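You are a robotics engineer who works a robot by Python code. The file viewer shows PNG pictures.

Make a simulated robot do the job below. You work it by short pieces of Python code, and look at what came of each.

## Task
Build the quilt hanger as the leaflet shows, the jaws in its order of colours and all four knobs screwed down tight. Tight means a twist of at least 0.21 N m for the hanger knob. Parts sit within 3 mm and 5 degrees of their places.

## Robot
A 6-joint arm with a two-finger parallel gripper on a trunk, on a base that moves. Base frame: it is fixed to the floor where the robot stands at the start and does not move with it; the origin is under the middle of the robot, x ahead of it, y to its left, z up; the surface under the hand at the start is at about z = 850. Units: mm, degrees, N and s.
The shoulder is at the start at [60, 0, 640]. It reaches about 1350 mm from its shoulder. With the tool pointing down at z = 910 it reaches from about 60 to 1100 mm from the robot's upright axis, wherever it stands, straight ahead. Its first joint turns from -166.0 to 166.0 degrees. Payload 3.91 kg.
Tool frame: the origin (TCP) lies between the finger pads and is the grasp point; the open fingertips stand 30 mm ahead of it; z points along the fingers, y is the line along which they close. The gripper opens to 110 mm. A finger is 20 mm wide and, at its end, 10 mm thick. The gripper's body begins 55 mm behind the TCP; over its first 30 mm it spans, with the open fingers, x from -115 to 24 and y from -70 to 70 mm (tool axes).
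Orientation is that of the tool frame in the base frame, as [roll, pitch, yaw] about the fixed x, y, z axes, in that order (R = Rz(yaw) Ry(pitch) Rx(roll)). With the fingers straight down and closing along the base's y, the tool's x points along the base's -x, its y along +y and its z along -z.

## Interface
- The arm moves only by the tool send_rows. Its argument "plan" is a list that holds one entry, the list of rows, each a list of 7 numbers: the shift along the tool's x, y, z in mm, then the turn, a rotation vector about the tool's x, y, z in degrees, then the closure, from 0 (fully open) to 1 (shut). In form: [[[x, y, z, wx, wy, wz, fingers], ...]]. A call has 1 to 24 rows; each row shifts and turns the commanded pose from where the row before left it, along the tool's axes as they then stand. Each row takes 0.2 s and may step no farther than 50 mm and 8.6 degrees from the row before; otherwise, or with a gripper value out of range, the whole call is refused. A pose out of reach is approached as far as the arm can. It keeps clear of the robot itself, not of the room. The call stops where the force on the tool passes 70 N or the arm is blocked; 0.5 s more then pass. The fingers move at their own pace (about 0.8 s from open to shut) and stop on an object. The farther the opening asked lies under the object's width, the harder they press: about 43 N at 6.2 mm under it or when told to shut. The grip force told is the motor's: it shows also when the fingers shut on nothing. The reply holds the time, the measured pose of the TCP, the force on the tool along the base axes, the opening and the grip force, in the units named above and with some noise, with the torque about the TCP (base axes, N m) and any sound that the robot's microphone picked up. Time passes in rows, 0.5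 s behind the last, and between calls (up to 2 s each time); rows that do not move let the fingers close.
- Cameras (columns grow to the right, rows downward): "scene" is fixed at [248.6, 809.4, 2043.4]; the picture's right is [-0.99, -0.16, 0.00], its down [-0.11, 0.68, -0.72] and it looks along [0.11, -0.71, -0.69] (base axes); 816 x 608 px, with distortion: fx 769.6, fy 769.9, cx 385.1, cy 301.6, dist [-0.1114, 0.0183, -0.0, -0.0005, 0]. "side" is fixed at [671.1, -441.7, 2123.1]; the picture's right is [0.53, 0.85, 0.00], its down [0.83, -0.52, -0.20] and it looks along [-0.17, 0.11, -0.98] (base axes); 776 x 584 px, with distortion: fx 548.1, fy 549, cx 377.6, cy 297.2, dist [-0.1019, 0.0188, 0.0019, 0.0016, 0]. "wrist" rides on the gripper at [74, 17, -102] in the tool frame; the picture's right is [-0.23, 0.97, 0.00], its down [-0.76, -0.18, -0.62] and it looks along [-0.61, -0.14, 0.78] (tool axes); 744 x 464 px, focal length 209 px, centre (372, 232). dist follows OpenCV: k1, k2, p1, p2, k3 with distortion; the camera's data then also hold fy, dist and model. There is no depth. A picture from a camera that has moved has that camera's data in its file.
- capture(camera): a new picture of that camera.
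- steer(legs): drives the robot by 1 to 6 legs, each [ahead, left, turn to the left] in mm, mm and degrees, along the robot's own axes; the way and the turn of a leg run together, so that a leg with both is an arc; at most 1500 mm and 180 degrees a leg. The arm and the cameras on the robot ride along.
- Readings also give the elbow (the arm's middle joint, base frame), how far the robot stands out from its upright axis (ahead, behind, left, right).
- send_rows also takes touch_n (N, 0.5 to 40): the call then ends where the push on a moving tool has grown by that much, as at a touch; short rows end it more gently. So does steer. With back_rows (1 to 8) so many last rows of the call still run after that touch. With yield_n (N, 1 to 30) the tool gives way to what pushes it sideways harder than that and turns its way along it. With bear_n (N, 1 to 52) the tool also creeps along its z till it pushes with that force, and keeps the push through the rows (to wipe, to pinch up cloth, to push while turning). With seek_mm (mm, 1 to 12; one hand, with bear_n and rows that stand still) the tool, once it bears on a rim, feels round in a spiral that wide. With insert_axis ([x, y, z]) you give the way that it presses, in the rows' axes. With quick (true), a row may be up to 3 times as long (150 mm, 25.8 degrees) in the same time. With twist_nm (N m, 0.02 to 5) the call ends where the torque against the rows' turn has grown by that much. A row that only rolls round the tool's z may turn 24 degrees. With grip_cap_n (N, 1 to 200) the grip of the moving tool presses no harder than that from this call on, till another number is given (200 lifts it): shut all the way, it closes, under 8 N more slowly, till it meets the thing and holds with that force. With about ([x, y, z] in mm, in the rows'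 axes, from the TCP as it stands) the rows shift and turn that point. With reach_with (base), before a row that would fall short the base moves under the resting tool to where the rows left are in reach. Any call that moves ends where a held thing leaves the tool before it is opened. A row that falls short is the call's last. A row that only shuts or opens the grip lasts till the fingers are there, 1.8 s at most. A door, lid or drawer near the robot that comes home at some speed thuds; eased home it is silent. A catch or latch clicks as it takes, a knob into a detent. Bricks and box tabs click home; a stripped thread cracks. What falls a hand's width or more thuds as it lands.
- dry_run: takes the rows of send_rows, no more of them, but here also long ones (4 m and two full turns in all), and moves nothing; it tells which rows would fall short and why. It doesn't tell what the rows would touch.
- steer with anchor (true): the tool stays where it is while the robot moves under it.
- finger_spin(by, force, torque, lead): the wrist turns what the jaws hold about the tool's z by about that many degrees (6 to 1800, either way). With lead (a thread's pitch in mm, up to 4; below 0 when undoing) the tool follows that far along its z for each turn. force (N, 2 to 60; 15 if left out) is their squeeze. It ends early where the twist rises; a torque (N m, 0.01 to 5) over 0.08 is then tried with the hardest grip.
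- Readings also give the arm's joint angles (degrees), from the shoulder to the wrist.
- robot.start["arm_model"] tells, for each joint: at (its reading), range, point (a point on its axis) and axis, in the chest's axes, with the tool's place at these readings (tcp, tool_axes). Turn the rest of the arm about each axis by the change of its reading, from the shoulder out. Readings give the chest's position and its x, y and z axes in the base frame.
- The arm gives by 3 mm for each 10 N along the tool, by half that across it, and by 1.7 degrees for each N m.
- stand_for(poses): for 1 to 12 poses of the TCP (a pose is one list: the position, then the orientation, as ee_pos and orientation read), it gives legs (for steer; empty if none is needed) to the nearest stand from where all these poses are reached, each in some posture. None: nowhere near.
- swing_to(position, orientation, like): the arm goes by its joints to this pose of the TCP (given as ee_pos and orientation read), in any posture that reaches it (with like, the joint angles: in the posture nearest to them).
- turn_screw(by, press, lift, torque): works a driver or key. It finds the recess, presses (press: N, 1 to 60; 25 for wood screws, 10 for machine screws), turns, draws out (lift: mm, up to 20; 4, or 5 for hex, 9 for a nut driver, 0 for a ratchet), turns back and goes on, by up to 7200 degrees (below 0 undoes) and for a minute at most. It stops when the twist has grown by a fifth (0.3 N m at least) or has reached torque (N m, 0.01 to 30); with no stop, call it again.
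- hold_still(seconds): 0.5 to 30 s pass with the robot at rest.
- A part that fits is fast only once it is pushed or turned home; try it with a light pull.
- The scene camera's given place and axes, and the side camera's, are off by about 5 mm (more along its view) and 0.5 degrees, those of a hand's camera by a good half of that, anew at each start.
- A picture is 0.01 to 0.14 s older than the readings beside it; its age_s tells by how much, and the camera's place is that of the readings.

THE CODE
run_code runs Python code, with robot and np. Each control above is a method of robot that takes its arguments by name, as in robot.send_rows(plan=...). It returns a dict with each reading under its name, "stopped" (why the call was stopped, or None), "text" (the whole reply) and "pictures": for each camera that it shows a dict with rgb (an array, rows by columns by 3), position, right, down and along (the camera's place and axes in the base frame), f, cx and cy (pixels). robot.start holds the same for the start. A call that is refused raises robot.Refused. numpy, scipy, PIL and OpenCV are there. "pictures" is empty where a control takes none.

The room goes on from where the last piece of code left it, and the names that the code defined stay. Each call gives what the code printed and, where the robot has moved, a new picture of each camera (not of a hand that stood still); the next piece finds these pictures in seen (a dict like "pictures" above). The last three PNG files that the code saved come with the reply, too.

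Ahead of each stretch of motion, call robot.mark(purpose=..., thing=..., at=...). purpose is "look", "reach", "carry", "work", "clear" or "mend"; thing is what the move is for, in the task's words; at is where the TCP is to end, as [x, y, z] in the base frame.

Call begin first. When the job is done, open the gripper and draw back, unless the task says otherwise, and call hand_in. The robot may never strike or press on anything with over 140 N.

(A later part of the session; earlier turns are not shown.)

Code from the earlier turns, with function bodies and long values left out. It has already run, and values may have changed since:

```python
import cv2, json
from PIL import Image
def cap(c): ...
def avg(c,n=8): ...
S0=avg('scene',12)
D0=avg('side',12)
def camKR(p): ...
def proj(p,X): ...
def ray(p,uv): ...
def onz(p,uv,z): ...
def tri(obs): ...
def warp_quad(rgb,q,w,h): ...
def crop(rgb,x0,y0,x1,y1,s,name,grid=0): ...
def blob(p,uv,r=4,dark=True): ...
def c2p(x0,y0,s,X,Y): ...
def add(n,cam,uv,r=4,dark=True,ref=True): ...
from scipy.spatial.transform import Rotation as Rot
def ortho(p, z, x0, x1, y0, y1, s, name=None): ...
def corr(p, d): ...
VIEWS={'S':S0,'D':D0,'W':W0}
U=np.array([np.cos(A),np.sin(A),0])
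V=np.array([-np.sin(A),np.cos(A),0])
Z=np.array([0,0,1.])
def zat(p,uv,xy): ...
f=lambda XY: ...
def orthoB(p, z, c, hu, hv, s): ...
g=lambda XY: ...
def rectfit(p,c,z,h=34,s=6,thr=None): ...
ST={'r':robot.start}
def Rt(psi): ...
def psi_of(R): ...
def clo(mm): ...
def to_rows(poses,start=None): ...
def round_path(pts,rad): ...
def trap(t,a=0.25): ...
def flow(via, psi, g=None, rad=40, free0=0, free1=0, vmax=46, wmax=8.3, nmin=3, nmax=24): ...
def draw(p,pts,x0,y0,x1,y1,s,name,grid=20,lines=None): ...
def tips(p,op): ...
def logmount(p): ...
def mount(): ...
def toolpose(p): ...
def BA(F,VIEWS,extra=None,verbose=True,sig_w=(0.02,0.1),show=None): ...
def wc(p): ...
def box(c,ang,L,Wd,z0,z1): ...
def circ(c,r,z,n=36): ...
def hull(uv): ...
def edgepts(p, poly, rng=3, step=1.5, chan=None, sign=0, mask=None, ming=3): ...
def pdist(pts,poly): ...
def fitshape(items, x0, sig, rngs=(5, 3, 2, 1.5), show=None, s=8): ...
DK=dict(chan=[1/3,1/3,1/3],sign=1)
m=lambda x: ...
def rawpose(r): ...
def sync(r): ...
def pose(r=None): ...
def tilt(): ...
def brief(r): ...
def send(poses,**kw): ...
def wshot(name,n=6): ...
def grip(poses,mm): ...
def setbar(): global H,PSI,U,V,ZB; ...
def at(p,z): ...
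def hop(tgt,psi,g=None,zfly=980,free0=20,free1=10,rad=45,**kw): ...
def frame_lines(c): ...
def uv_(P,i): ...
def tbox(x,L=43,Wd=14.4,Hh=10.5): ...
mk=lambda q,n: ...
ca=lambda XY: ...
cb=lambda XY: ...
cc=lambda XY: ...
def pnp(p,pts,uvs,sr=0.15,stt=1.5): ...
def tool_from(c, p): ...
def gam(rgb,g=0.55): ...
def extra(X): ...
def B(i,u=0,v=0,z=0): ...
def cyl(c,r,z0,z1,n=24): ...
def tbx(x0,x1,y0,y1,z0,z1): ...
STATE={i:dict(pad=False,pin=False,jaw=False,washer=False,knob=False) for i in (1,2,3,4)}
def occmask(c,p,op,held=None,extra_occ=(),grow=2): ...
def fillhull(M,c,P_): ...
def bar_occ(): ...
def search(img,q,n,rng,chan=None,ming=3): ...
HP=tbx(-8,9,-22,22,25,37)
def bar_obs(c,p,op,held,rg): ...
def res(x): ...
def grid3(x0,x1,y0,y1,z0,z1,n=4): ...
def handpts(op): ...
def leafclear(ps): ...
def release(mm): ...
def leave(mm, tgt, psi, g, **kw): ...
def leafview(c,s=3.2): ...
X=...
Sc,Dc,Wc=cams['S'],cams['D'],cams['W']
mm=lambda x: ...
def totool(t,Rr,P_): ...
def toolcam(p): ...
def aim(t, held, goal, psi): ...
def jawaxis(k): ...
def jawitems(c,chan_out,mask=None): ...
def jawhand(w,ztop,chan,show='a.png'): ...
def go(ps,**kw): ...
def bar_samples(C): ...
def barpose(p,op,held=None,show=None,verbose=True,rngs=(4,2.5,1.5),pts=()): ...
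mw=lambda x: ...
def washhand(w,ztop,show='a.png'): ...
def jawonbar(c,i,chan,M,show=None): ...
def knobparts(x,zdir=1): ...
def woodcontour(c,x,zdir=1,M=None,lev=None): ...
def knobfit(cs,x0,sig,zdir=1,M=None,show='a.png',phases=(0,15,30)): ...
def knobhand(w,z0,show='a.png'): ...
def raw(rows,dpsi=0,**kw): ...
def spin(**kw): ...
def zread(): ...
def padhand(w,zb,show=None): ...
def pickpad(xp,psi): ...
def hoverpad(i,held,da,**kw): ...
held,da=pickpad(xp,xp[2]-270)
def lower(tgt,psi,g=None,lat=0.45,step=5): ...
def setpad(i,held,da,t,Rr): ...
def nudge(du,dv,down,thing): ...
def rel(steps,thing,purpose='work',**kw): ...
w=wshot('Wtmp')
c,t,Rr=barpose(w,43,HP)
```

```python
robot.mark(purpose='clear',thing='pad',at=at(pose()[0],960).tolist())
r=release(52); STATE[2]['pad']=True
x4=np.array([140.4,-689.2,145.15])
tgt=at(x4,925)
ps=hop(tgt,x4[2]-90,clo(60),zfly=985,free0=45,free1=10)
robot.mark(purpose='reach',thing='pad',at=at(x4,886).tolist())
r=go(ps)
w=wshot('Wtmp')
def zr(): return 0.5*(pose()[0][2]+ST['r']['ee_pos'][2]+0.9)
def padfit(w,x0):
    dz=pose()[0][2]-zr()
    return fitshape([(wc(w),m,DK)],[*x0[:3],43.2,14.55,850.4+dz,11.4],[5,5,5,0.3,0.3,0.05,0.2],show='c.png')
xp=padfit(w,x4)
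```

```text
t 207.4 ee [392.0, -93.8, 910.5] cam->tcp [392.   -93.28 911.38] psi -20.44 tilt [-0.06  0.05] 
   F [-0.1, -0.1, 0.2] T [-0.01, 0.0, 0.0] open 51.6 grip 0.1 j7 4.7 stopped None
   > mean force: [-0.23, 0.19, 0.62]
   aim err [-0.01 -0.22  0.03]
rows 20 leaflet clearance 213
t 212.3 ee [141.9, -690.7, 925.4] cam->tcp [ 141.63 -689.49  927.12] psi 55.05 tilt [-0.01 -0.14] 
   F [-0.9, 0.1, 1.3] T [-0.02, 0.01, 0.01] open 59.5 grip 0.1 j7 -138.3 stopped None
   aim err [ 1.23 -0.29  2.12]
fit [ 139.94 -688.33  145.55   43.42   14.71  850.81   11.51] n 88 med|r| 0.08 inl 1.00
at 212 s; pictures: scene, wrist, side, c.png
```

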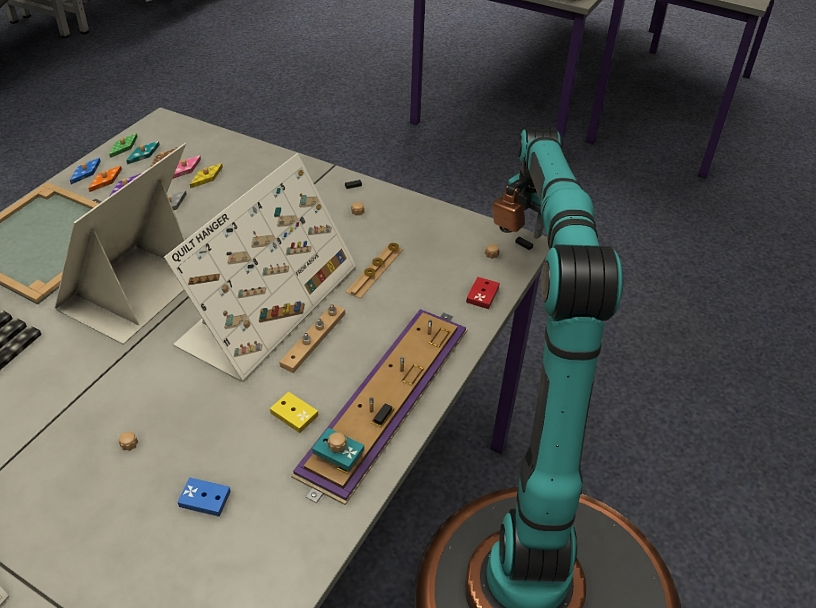

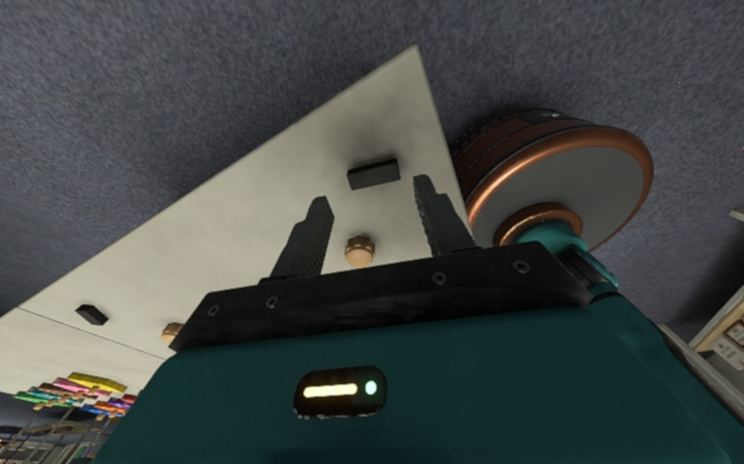

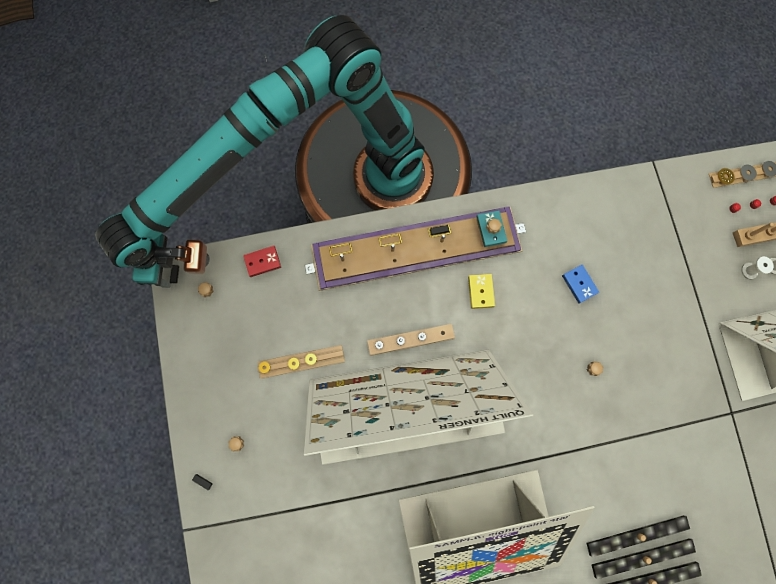

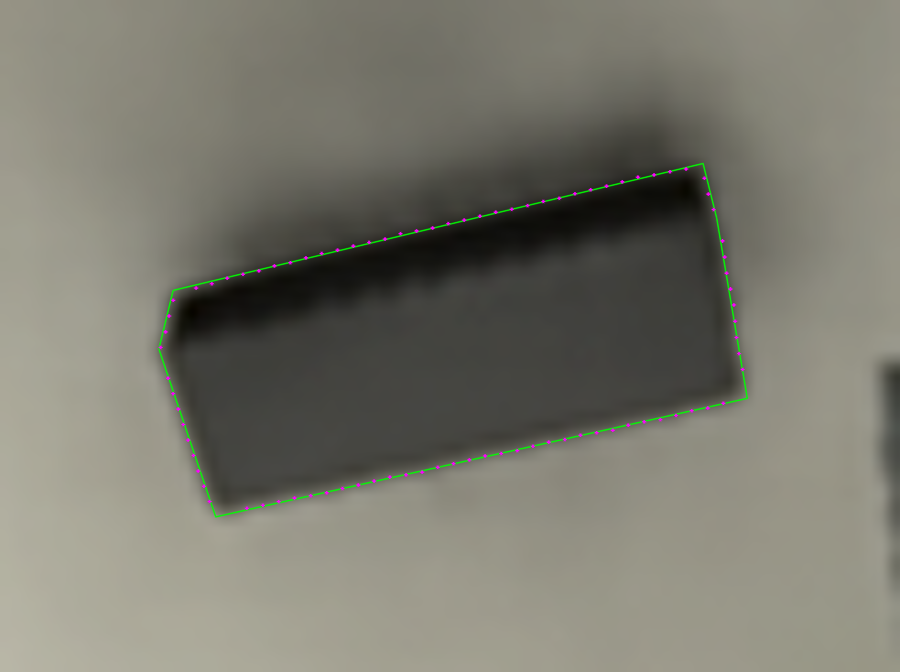

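```python
def pickpad(xp,psi):
    z_prev=zr(); dz=885.6-z_prev; tgt=at(xp,pose()[0][2]+dz)
    ps=lower(tgt,psi,clo(55),step=8)
    robot.mark(purpose='reach',thing='pad',at=tgt.tolist())
    r=go(grip(ps+[ps[-1]],38)); assert 41<r['opening']<45
    w=wshot('Wtmp'); zb=0.5*(zr()+885.6)-850.4; xh=padhand(w,zb,'a.png')
    return np.array([xh[0],0.3,zb]),xh[2]-90
def prepad(i,held,da,t,Rr,z=5.2):
    psi=ST['psi']+(PSI+da-psi_of(Rr)); e=uv_(t+Rr@held,i)
    goal=np.array([-51.0,0.1]); goal=goal+0.2*(e[:2]-goal)*(np.abs(e[:2]-goal)<1.5)
    tgt=aim(t,held,B(i,goal[0],goal[1],z),psi)
    ps=lower(tgt,psi,lat=0.6,step=3.5)
    robot.mark(purpose='carry',thing='pad',at=(tgt-[0,0,z]).tolist())
    r=go(ps); w=wshot('Wtmp'); c,t,Rr=barpose(w,43,HP); print(uv_(t+Rr@held,i)); return w,c,t,Rr
held,da=pickpad(xp,xp[2]-90)
w,c,t,Rr=hoverpad(3,held,da)
w,c,t,Rr=prepad(3,held,da,t,Rr)
crop(gam(w['rgb'],0.7),325,160,425,260,8,'b.png',10)
```

```text
rows 8 leaflet clearance 308
t 214.4 ee [139.5, -688.2, 883.9] cam->tcp [ 138.8  -688.41  884.48] psi 55.90 tilt [0.18 0.08] 
   F [0.4, 0.2, 0.6] T [-0.01, -0.01, 0.0] open 43.1 grip 33.3 j7 -139.4 stopped None
   > mean force: [-0.24, -0.41, -0.12]
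   aim err [-1.14 -0.08 -1.53]
fit [ 0.55 34.72 90.46] n 77 med|r| 0.24 inl 1.00
rows 18 leaflet clearance 212
t 219.3 ee [352.5, -205.5, 919.7] cam->tcp [ 350.86 -206.17  921.26] psi -20.30 tilt [-0.24 -0.08] 
   F [-0.2, -0.2, 0.1] T [0.0, -0.02, 0.01] open 42.6 grip 33.1 j7 -14.9 stopped None
   aim err [ 0.56 -1.2  -2.59]
barpose tcp [ 351.75 -205.56  921.96] vs reading [0.89 0.6  0.7 ] psi -20.15 tilt [-0.19 -0.14] n 356 med 0.12
     near:-0.0 far:-0.0 end2:0.0 hole2:0.3 stud2:0.2 shaft2:0.2 stud2:0.2 shaft2:0.1 hole3:0.4 stud3:-0.0 shaft3:0.7 stud3:-0.9 shaft3:0.5 hole4:0.3 stud4:0.3 shaft4:0.2 stud4:0.2 shaft4:0.3 []
[-49.3   0.2  12.1]
fit [ 1.9  34.72 90.11] n 77 med|r| 0.06 inl 1.00
rows 2 leaflet clearance 208
t 220.2 ee [350.4, -204.0, 912.8] cam->tcp [ 350.9  -204.71  912.8 ] psi -20.15 tilt [-0.31 -0.16] 
   F [-1.0, -0.8, 0.2] T [0.0, 0.0, 0.01] open 42.6 grip 33.2 j7 -14.9 stopped None
   aim err [ 1.57  1.03 -1.55]
barpose tcp [ 350.3  -204.76  914.15] vs reading [-0.59 -0.05  1.35] psi -20.19 tilt [-0.29 -0.19] n 327 med 0.10
[-50.9   0.4   4.3]
at 220 s; pictures: scene, wrist, side, a.png, b.png
```

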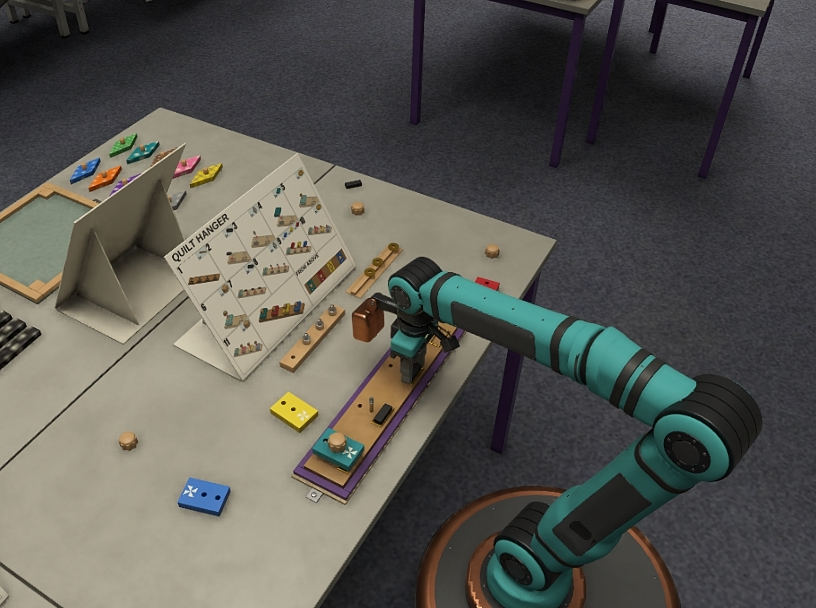

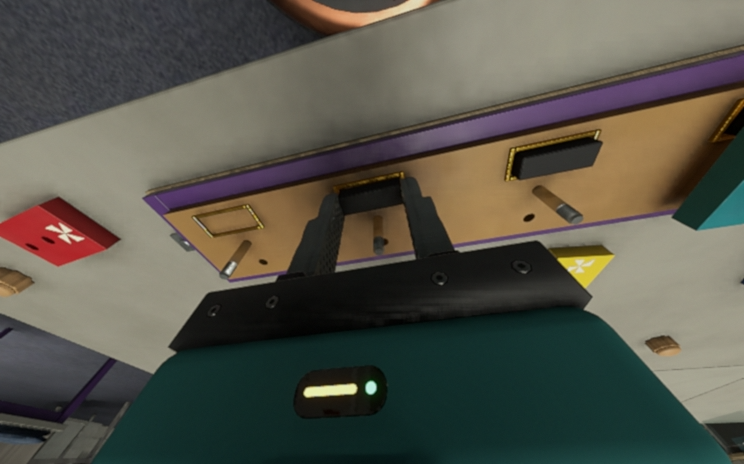

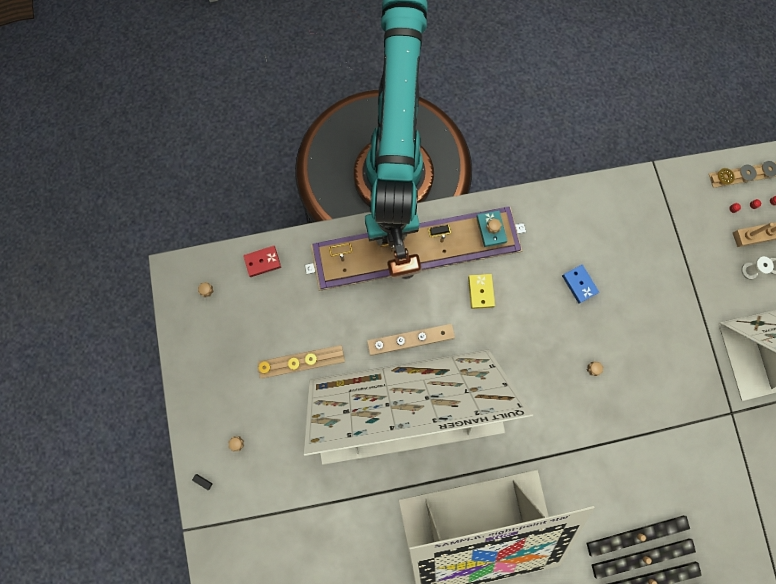

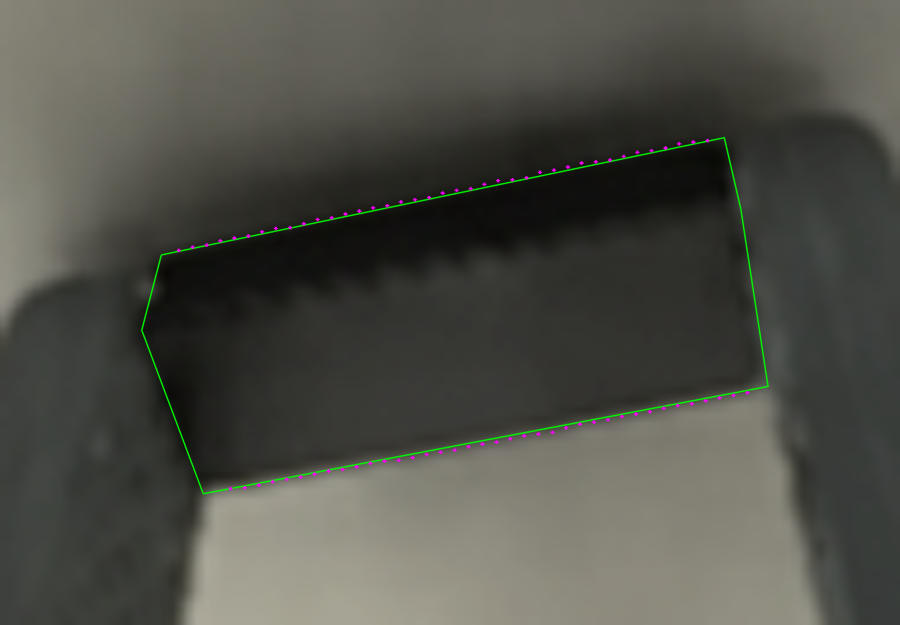

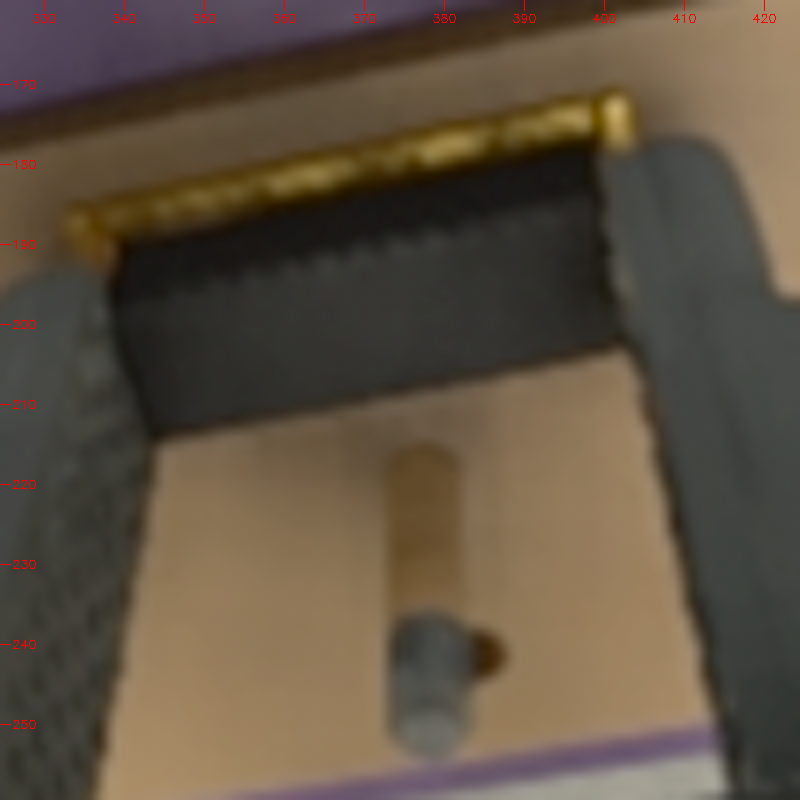

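```python
wp3=wshot('Wp3',20)
def padlines(p):
    tc=toolcam(p); img=p['rgb'].astype(np.float32); out={}
    xh=padhand(p,36); b=box([xh[0],0.3],90,43.2,14.55,36,36-11.4)
    # left edge of the top face and of the near side face
    for nm,(a_,b_) in {'lefttop':([xh[0]+5,-21.3,24.6],[xh[0]-5,-21.3,24.6]),'righttop':([xh[0]+5,21.9,24.6],[xh[0]-5,21.9,24.6]),'rightside':([xh[0]+7.2,21.9,34],[xh[0]+7.2,21.9,26])}.items():
        P_=np.linspace(a_,b_,12); q=proj(tc,P_); d=q[-1]-q[0]; n=np.array([d[1],-d[0]])/np.linalg.norm(d); n*=np.sign(n[0])*(-1 if nm[0]=='l' else 1)
        off,ok=search(img,q,np.tile(n,(12,1)),2.5,[1/3]*3,0.5); out[nm]=np.median(off[ok]).round(2)
    P_=np.linspace([xh[0]+7.27,-15,24.6],[xh[0]+7.27,15,24.6],20); q=proj(tc,P_)
    off,ok=search(img,q,np.tile([0.2,0.98],(20,1)),2.5,[1/3]*3,0.5); out['ridge']=np.median(off[ok]).round(2)
    return out
for v in ('W2','W3','W4','Wp3'): print(v,padlines(VIEWS[v]))
def strip(p): return cv2.resize(gam(p['rgb'][170:222,328:412],0.5),None,fx=10,fy=10,interpolation=cv2.INTER_CUBIC)
Image.fromarray(np.vstack([np.hstack([strip(VIEWS['W4']),strip(VIEWS['W5'])]),np.hstack([strip(VIEWS['W6']),strip(wp3)])])).save('b.png')
```

```text
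fit [ 0.48 36.   90.02] n 76 med|r| 0.06 inl 1.00
W2 {'lefttop': np.float64(0.21), 'righttop': np.float64(-0.12), 'rightside': np.float64(0.19), 'ridge': np.float64(-0.79)}
fit [ 0.4  36.   90.01] n 76 med|r| 0.06 inl 1.00
W3 {'lefttop': np.float64(0.59), 'righttop': np.float64(-0.27), 'rightside': np.float64(0.24), 'ridge': np.float64(-0.18)}
fit [ 0.39 36.   90.15] n 76 med|r| 0.06 inl 1.00
W4 {'lefttop': np.float64(0.31), 'righttop': np.float64(-0.34), 'rightside': np.float64(-0.07), 'ridge': np.float64(-0.55)}
fit [ 1.13 36.   90.42] n 47 med|r| 0.13 inl 0.94
Wp3 {'lefttop': np.float64(0.84), 'righttop': np.float64(-0.5), 'rightside': np.float64(0.03), 'ridge': np.float64(-0.35)}
at 220 s; pictures: b.png
```

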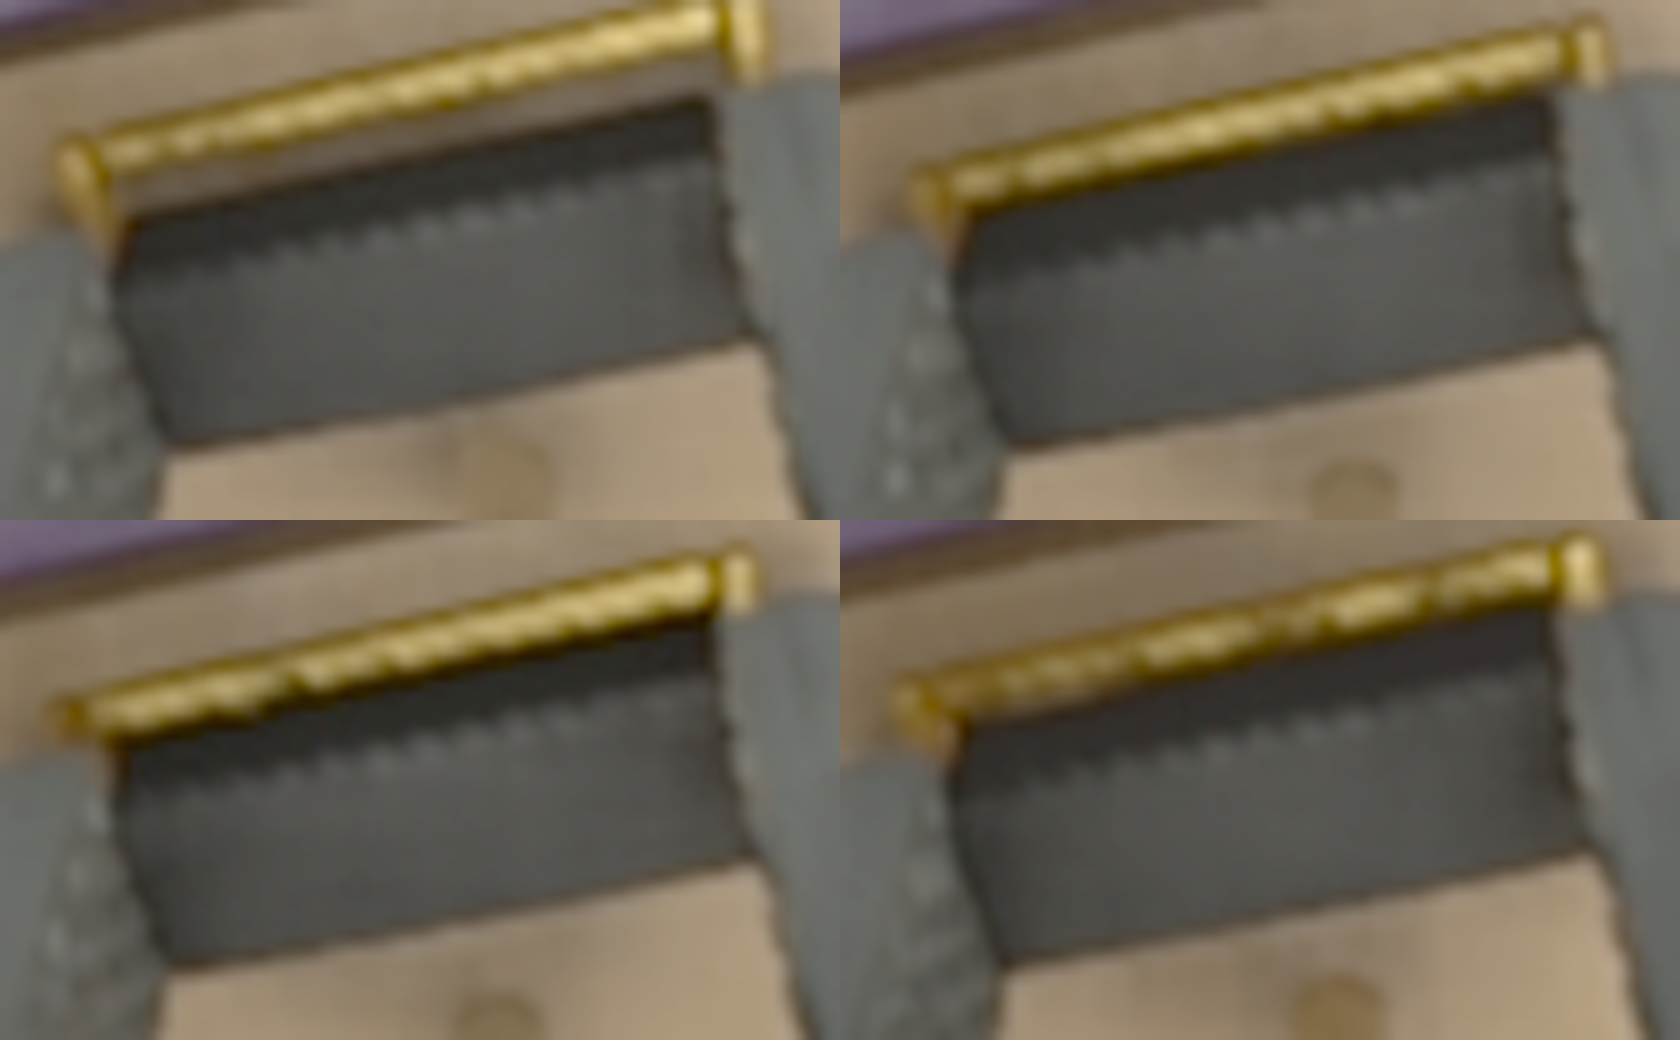

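```python
held=np.array([1.5,0.3,35.4])
r=rel([(0.7,-0.15,0),(0.7,-0.15,-1.5),(0.7,-0.15,-3),(0.7,-0.15,-4.5),(0.7,-0.15,-6)],'pad','carry',touch_n=5)
w=wshot('Wtmp'); c,t,Rr=barpose(w,43,HP); print(uv_(t+Rr@held,3))
crop(gam(w['rgb'],0.7),325,160,425,260,8,'b.png',10)
```

```text
t 221.9 ee [351.9, -204.7, 909.3] cam->tcp [ 350.65 -205.62  910.22] psi -20.20 tilt [-0.23 -0.14] 
   F [-0.6, -0.3, 0.3] T [0.0, -0.01, 0.01] open 42.6 grip 32.7 j7 -15.0 stopped stopped in row 5: the force on the tool changed by as much as was asked; the commanded pose now lies on the row's line, as far along as the tool got
   > stopped in row 5: the force on the tool changed by as much as was asked; the commanded pose now lies on the row's line, as far along as the tool got
   aim err [-0.85 -0.52  3.42]
barpose tcp [ 350.57 -205.29  911.14] vs reading [-0.08  0.33  0.92] psi -20.19 tilt [-0.25 -0.16] n 315 med 0.12
[-51.4  -0.    0.6]
at 222 s; pictures: scene, wrist, side, b.png
```

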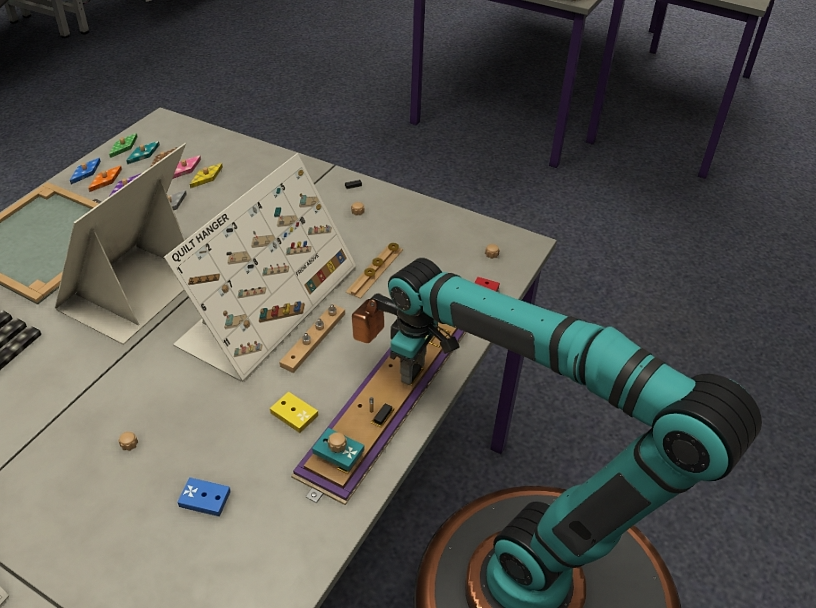

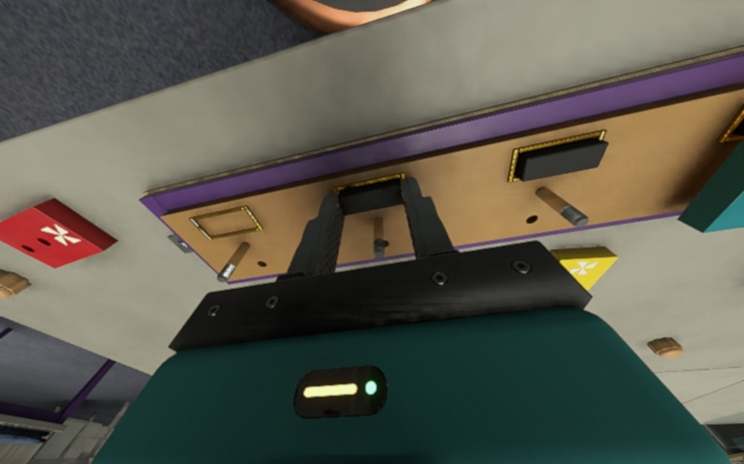

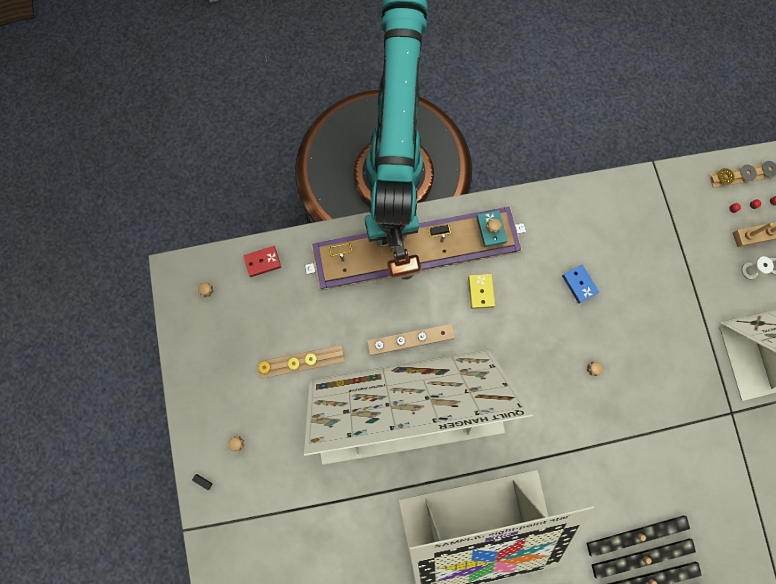

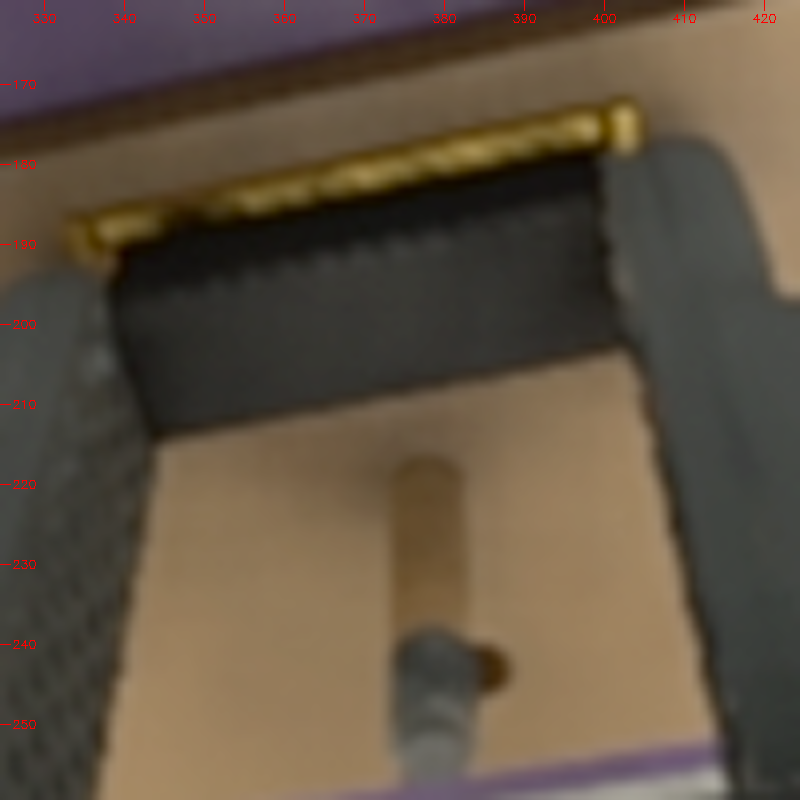

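```python
x3=fitshape([(Dc,m,DK),(Sc,m,DK)],[599,-859.5,30,43.2,14.55,850.4,11.4],[5,5,5,0.5,0.5,0.5,0.3])
robot.mark(purpose='clear',thing='pad',at=at(pose()[0],960).tolist())
r=release(52); STATE[3]['pad']=True
tgt=at(x3,925); p=pose()[0]
ps=flow([at(p,985),[440,-600,985],at(tgt,985),tgt],x3[2]-90,clo(60),rad=50,free0=45,free1=200)
print(leafclear(ps))
robot.mark(purpose='reach',thing='pad',at=at(x3,886).tolist())
r=go(ps)
w=wshot('Wtmp'); xp=padfit(w,x3)
```

```text
fit [ 599.52 -860.2    29.4    43.19   14.97  851.85   11.38] n 54 med|r| 0.11 inl 1.00
t 222.5 ee [351.9, -205.0, 909.3] cam->tcp [ 350.57 -205.88  910.35] psi -20.20 tilt [-0.23 -0.08] 
   F [0.6, 0.3, -0.1] T [0.01, 0.02, 0.05] open 51.7 grip 0.0 j7 -15.0 stopped None
   > mean force: [-0.21, -0.12, -0.07]
   aim err [-0.08 -0.27  0.13]
78.33036444299151
rows 21 leaflet clearance 78
t 227.7 ee [566.8, -818.9, 994.6] cam->tcp [ 569.06 -818.56  994.52] psi -60.57 tilt [0.05 0.32] 
   F [0.2, 0.0, 0.0] T [0.02, 0.0, 0.0] open 59.8 grip 0.0 j7 2.3 stopped stopped in row 20: the arm was blocked (upper arm on something outside); the commanded pose is now the measured one
   > the upper arm leant on something, up to 172 N
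   > hardest press of base, trunk or arm so far: 58 N
   > stops so far: 1
   > stopped in row 20: the arm was blocked (upper arm on something outside); the commanded pose is now the measured one
   aim err [-30.46  41.65  69.52]
fit [ 600.77 -860.1    29.44   43.2    14.02  849.91   11.35] n 57 med|r| 0.05 inl 1.00
at 228 s; hardest press of base, trunk or arm so far: 58 N; pictures: scene, wrist, side, c.png
```

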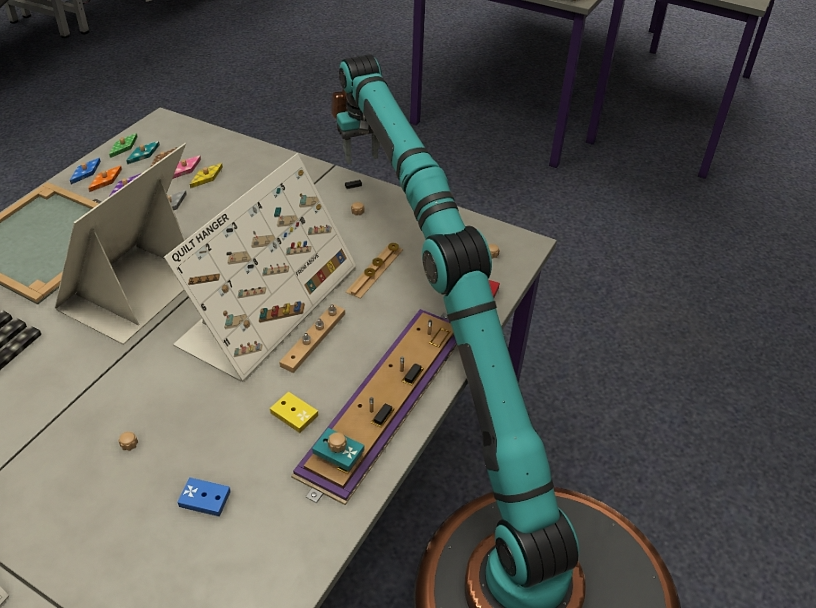

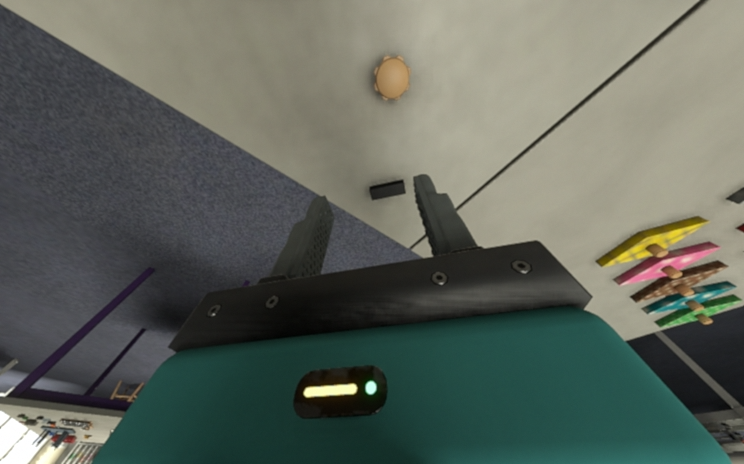

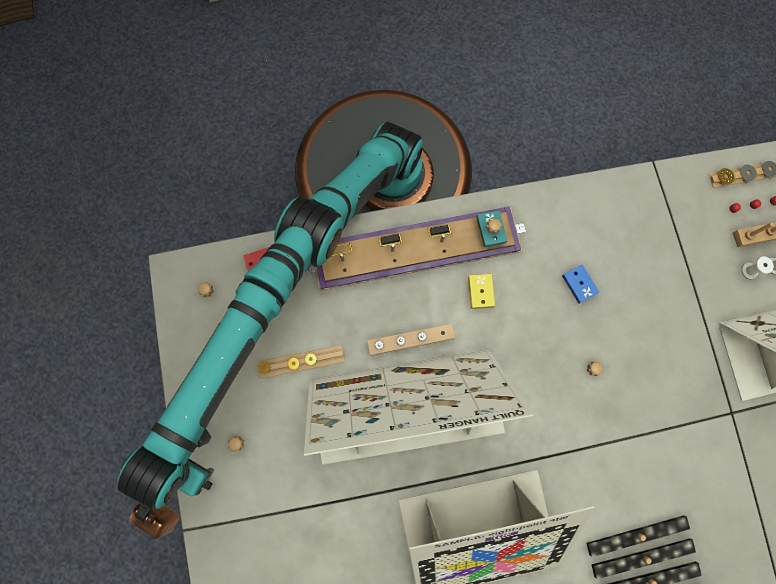

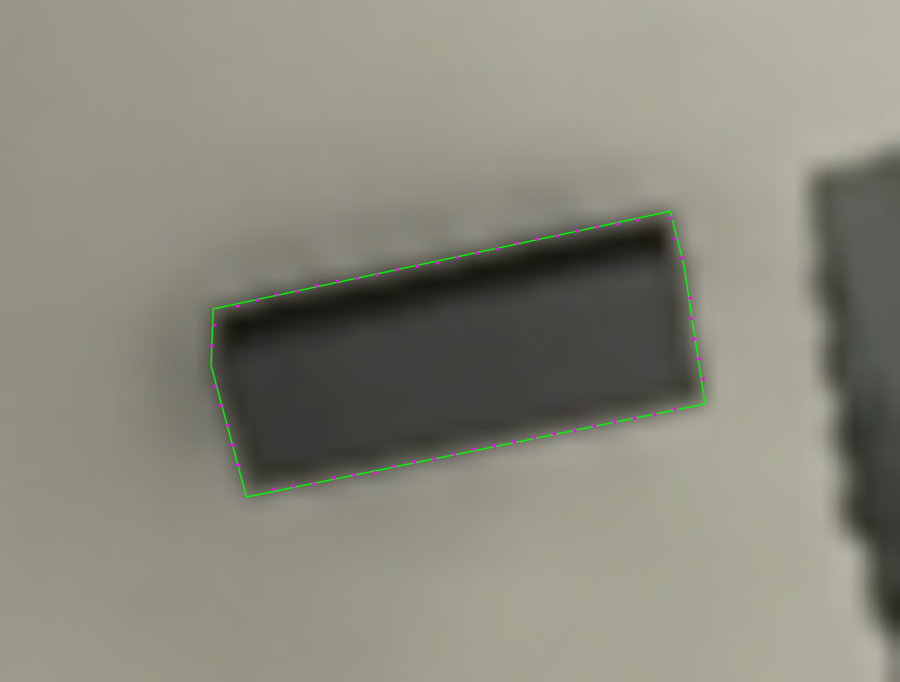

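```python
r=ST['r']; print(r['text'])
AM=robot.start['arm_model']
def fk(q):
    # returns joint points, tcp, tool axes in chest axes
    T=np.eye(4); pts=[]
    for i in range(7):
        pt=np.array(AM['point'][i]); ax=np.array(AM['axis'][i]); pts.append((T@np.append(pt,1))[:3])
        if np.linalg.norm(ax)>0:
            Rm=Rot.from_rotvec(ax/np.linalg.norm(ax)*np.radians(q[i]-AM['at'][i])).as_matrix(); M=np.eye(4); M[:3,:3]=Rm; M[:3,3]=pt-Rm@pt; T=T@M
    return np.array(pts),(T@np.append(AM['tcp'],1))[:3],T[:3,:3]@np.array(AM['tool_axes']).T
pts,tcp,Rr=fk(r['joint angles']); print(pts+r['chest position'],tcp+r['chest position'])
S5=avg('scene',8); D5=avg('side',8)
for a,b,n in ((S0,S5,'a.png'),(D0,D5,'b.png')):
    d=np.abs(a['rgb'].astype(int)-b['rgb'].astype(int)).max(2); Image.fromarray(np.clip(d*4,0,255).astype(np.uint8)).save(n)
Sx=dict(Sc); Sx['rgb']=S5['rgb']
tc0=X['tcorner']; print(tc0,uv_(tc0,1))
draw(Sx,list(pts[:4]+r['chest position']),380,220,640,608,3,'c.png',20,lines=[np.array([at(tc0,850.4)+k*V for k in range(0,900,50)])]);
```

```text
t: 227.7
ee_pos: [566.8, -818.9, 994.6]
orientation: [-179.7, 0.0, 119.4]
contact_force: [0.2, 0.0, 0.0]
ft_torque: [0.02, 0.0, 0.0]
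opening: 59.8
grip_force: 0.0
joint angles: [58.2, 41.9, 0.0, 36.5, -0.3, 101.3, 2.3]
elbow: [287.7, -365.3, 1047.5]
joints allow a turn about the tool's z of: [160.0, -160.0]
the upper arm leant on something, up to 172 N
robot x, y, heading: [-3.4, 0.2, 0.1]
stands out: [663.0, 305.0, 305.0, 940.0]
chest position: [63.4, -3.0, 639.4]
chest axes: [[1.0, 0.0001, -0.0035], [-0.0001, 1.0, 0.0042], [0.0035, -0.0042, 1.0]]
hardest press of base, trunk or arm so far: 58 N
stops so far: 1
stopped in row 20: the arm was blocked (upper arm on something outside); the commanded pose is now the measured one
[[  62.3    -2.1   490.1 ]
 [  62.     -1.8   640.1 ]
 [ 124.32 -102.44  772.72]
 [ 287.95 -366.65 1051.55]
 [ 373.27 -504.35 1132.49]
 [ 565.17 -814.04 1208.4 ]
 [ 565.2  -814.68 1138.4 ]] [ 565.25 -815.89 1003.4 ]
[  59.88 -724.3   850.55] [-139.7 -828.3  -24.6]
at 228 s; hardest press of base, trunk or arm so far: 58 N; pictures: a.png, b.png, c.png
```

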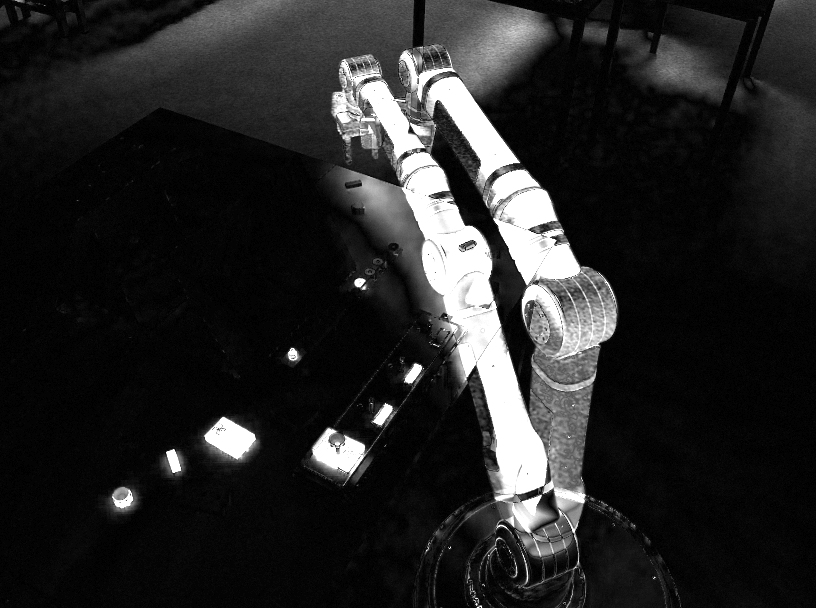

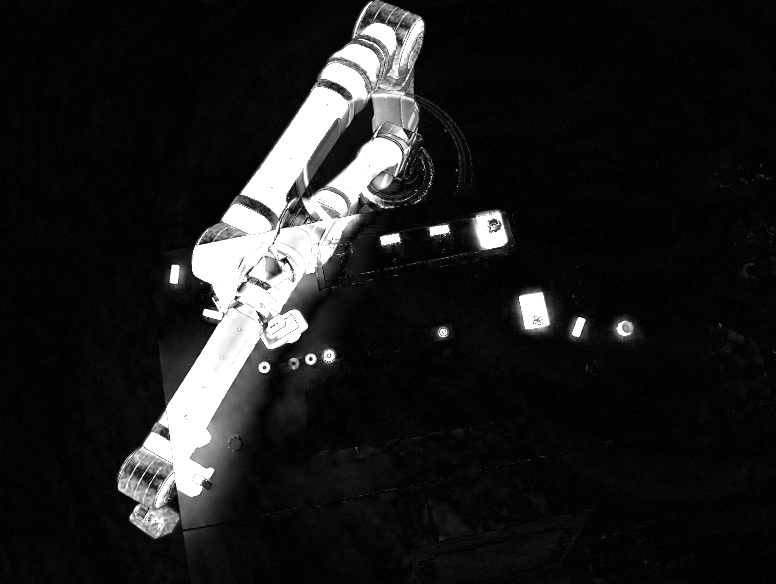

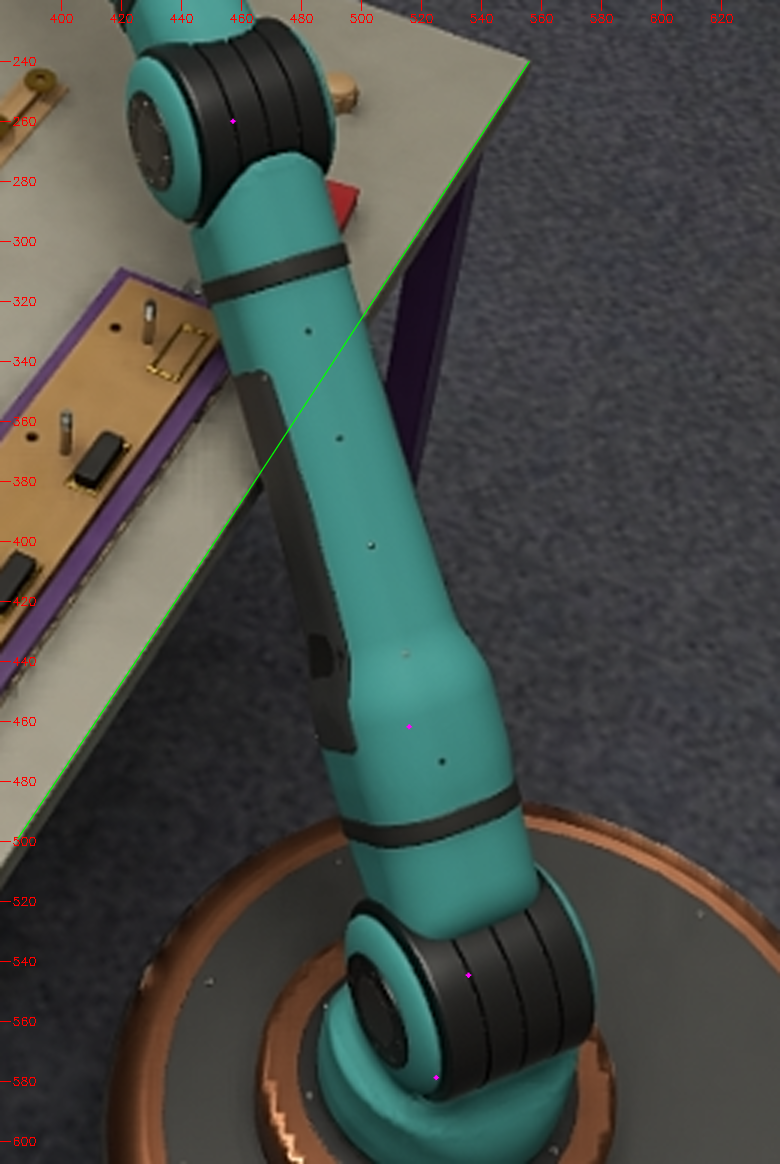

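```python
P0_=np.array(AM['point']); L1=np.linalg.norm(P0_[3]-P0_[1]); L2=np.linalg.norm(P0_[5]-P0_[3]); LT=np.linalg.norm(np.array(AM['tcp'])-P0_[5]); print(L1,L2,LT)
UE=(tc0-H[1])@U
def edgeclear(tcp,sh=None):
    sh=np.array(ST['r']['chest position'],float)+[-1.4,1.2,0.7] if sh is None else np.array(sh,float)
    wv=np.array(tcp)+[0,0,LT]-sh; rr=np.hypot(*wv[:2]); d=np.linalg.norm(wv)
    if d>L1+L2-5: return -999
    el=np.arctan2(wv[2],rr)+np.arccos((L1**2+d*d-L2**2)/(2*L1*d))
    e=np.append(wv[:2]/rr*np.cos(el),np.sin(el)); a=np.array([e@U,e[2]]); n=np.linalg.norm(a); a/=n
    b=np.array([UE-(sh-H[1])@U,850.4-sh[2]]); s=np.clip(b@a,0,L1*n)
    return np.linalg.norm(b-s*a)*np.sign(b[0]*a[1]-b[1]*a[0])
TG={'now':pose()[0],'p3':[601,-860,885],'k3':[567,-752,885],'k1':[858,38,885],'k2(done)':[821,156,885],'blue':[676,128,884],'w4':[452,-610,890],'pin2':[583,-266,899],'k4':[216,-641,885],'red':[227,-492,884],'st1':B(1,-26,0,60),'st4':B(4,-51,0,36)}
print({k:round(edgeclear(v)) for k,v in TG.items()})
sh0=np.array(r['chest position'])+[-1.4,1.2,0.7]
for dv in (0,-150,-300,-450,-600):
    for du in (0,-50,-100,-150):
        print(du,dv,{k:round(edgeclear(TG[k],sh0+du*U+dv*V)) for k in ('now','p3','k3','k1','blue','w4','pin2','st1','st4')})
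```

```text
594.525028909633 549.1922249995898 205.00175609003938
{'now': 57, 'p3': 24, 'k3': 106, 'k1': 147, 'k2(done)': 165, 'blue': 221, 'w4': 191, 'pin2': 234, 'k4': 225, 'red': 255, 'st1': 294, 'st4': 289}
0 0 {'now': 57, 'p3': 24, 'k3': 106, 'k1': 147, 'blue': 221, 'w4': 191, 'pin2': 234, 'st1': 294, 'st4': 289}
-50 0 {'now': -999, 'p3': -999, 'k3': 117, 'k1': 167, 'blue': 254, 'w4': 220, 'pin2': 263, 'st1': 332, 'st4': 329}
-100 0 {'now': -999, 'p3': -999, 'k3': 114, 'k1': 179, 'blue': 284, 'w4': 245, 'pin2': 290, 'st1': 368, 'st4': 367}
-150 0 {'now': -999, 'p3': -999, 'k3': 81, 'k1': 181, 'blue': 309, 'w4': 264, 'pin2': 312, 'st1': 403, 'st4': 403}
0 -150 {'now': 111, 'p3': 81, 'k3': 136, 'k1': 122, 'blue': 197, 'w4': 213, 'pin2': 233, 'st1': 270, 'st4': 307}
-50 -150 {'now': 118, 'p3': 83, 'k3': 154, 'k1': 137, 'blue': 229, 'w4': 244, 'pin2': 262, 'st1': 310, 'st4': 344}
-100 -150 {'now': 103, 'p3': 64, 'k3': 163, 'k1': 141, 'blue': 256, 'w4': 270, 'pin2': 289, 'st1': 348, 'st4': 381}
-150 -150 {'now': -999, 'p3': -999, 'k3': 160, 'k1': 129, 'blue': 279, 'w4': 292, 'pin2': 311, 'st1': 384, 'st4': 416}
0 -300 {'now': 139, 'p3': 110, 'k3': 156, 'k1': 82, 'blue': 169, 'w4': 229, 'pin2': 219, 'st1': 243, 'st4': 305}
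-50 -300 {'now': 154, 'p3': 121, 'k3': 176, 'k1': 82, 'blue': 197, 'w4': 259, 'pin2': 250, 'st1': 284, 'st4': 342}
-100 -300 {'now': 157, 'p3': 121, 'k3': 190, 'k1': 53, 'blue': 219, 'w4': 286, 'pin2': 276, 'st1': 322, 'st4': 379}
-150 -300 {'now': 140, 'p3': 100, 'k3': 194, 'k1': -999, 'blue': 233, 'w4': 309, 'pin2': 298, 'st1': 357, 'st4': 414}
0 -450 {'now': 155, 'p3': 127, 'k3': 166, 'k1': -999, 'blue': 130, 'w4': 234, 'pin2': 198, 'st1': 219, 'st4': 284}
-50 -450 {'now': 172, 'p3': 141, 'k3': 187, 'k1': -999, 'blue': 146, 'w4': 264, 'pin2': 228, 'st1': 258, 'st4': 324}
-100 -450 {'now': 180, 'p3': 146, 'k3': 202, 'k1': -999, 'blue': 148, 'w4': 291, 'pin2': 254, 'st1': 294, 'st4': 362}
-150 -450 {'now': 174, 'p3': 137, 'k3': 209, 'k1': -999, 'blue': 118, 'w4': 313, 'pin2': 274, 'st1': 326, 'st4': 399}
0 -600 {'now': 160, 'p3': 133, 'k3': 166, 'k1': -999, 'blue': -999, 'w4': 227, 'pin2': 172, 'st1': 196, 'st4': 256}
-50 -600 {'now': 178, 'p3': 148, 'k3': 187, 'k1': -999, 'blue': -999, 'w4': 257, 'pin2': 200, 'st1': 230, 'st4': 298}
-100 -600 {'now': 187, 'p3': 155, 'k3': 202, 'k1': -999, 'blue': -999, 'w4': 283, 'pin2': 221, 'st1': 260, 'st4': 337}
-150 -600 {'now': 183, 'p3': 149, 'k3': 209, 'k1': -999, 'blue': -999, 'w4': 306, 'pin2': 235, 'st1': 285, 'st4': 374}
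at 228 s; hardest press of base, trunk or arm so far: 58 N; pictures: none, as the robot has not moved
```

```python
leg=onz(Sc,(497,449),0); print('table leg',leg,uv_(leg,1))
def go(ps,**kw):
    cl=leafclear(ps); ec=min(edgeclear(q) for q,_,_ in ps); print('rows',len(ps),'leaflet clearance %.0f'%cl,'edge %.0f'%ec)
    assert cl>12 and len(ps)<=24 and ec>kw.pop('edge',88)
    rows=np.array(to_rows(ps))
    if np.linalg.norm(rows[:,3:6],axis=1).max()>8.55 or np.linalg.norm(rows[:,:3],axis=1).max()>49.5: kw['quick']=True
    d=robot.dry_run(plan=[rows.tolist()])['text']; assert 'every row is in reach' in d,d
    return send(ps,**kw)
p,R=pose(); e=(p-sh0)*[1,1,0]; e/=np.linalg.norm(e); G=ST['g']
ps=[(p-k*e,R,G) for k in (6,16,26,32)]
print([round(edgeclear(q)) for q,_,_ in ps])
robot.mark(purpose='mend',thing='pad',at=ps[-1][0].tolist())
r=go(ps,edge=57)
d=-20*U-230*V
robot.mark(purpose='mend',thing='pad',at=pose()[0].tolist())
r=robot.steer(legs=[[float(d[0]),float(d[1]),0]],anchor=True); sync(r); brief(r)
print(r['robot x, y, heading'],r['chest position'],r['elbow'],{k:round(edgeclear(v)) for k,v in TG.items()})
```

```text
table leg [ 110.56 -696.22    0.  ] [-102.2 -784.2 -875.1]
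[63, 73, 82, 87]
rows 4 leaflet clearance 135 edge 63
t 229.4 ee [550.8, -790.8, 994.5] cam->tcp [ 549.6  -790.24  995.5 ] psi -60.67 tilt [-0.09  0.31] 
   F [0.8, 0.9, -0.6] T [-0.01, 0.01, -0.02] open 59.8 grip 0.0 j7 2.3 stopped None
   > hardest press of base, trunk or arm so far: 58 N
   > stops so far: 1
   aim err [-2.59  1.13  0.98]
t 234.8 ee [551.1, -790.4, 995.0] cam->tcp [ 549.98 -789.84  996.  ] psi -60.61 tilt [-0.09  0.32] 
   F [0.2, 0.8, 0.7] T [-0.02, 0.04, 0.0] open 59.8 grip 0.0 j7 16.0 stopped None
   > hardest press of base, trunk or arm so far: 58 N
   > stops so far: 1
[-103.2, -209.2, 0.2] [-38.4, -211.0, 639.1] [156.1, -403.0, 1166.7] {'now': 135, 'p3': 103, 'k3': 157, 'k1': 109, 'k2(done)': 123, 'blue': 196, 'w4': 237, 'pin2': 241, 'k4': 282, 'red': 314, 'st1': 273, 'st4': 325}
at 235 s; hardest press of base, trunk or arm so far: 58 N; pictures: scene, wrist, side
```

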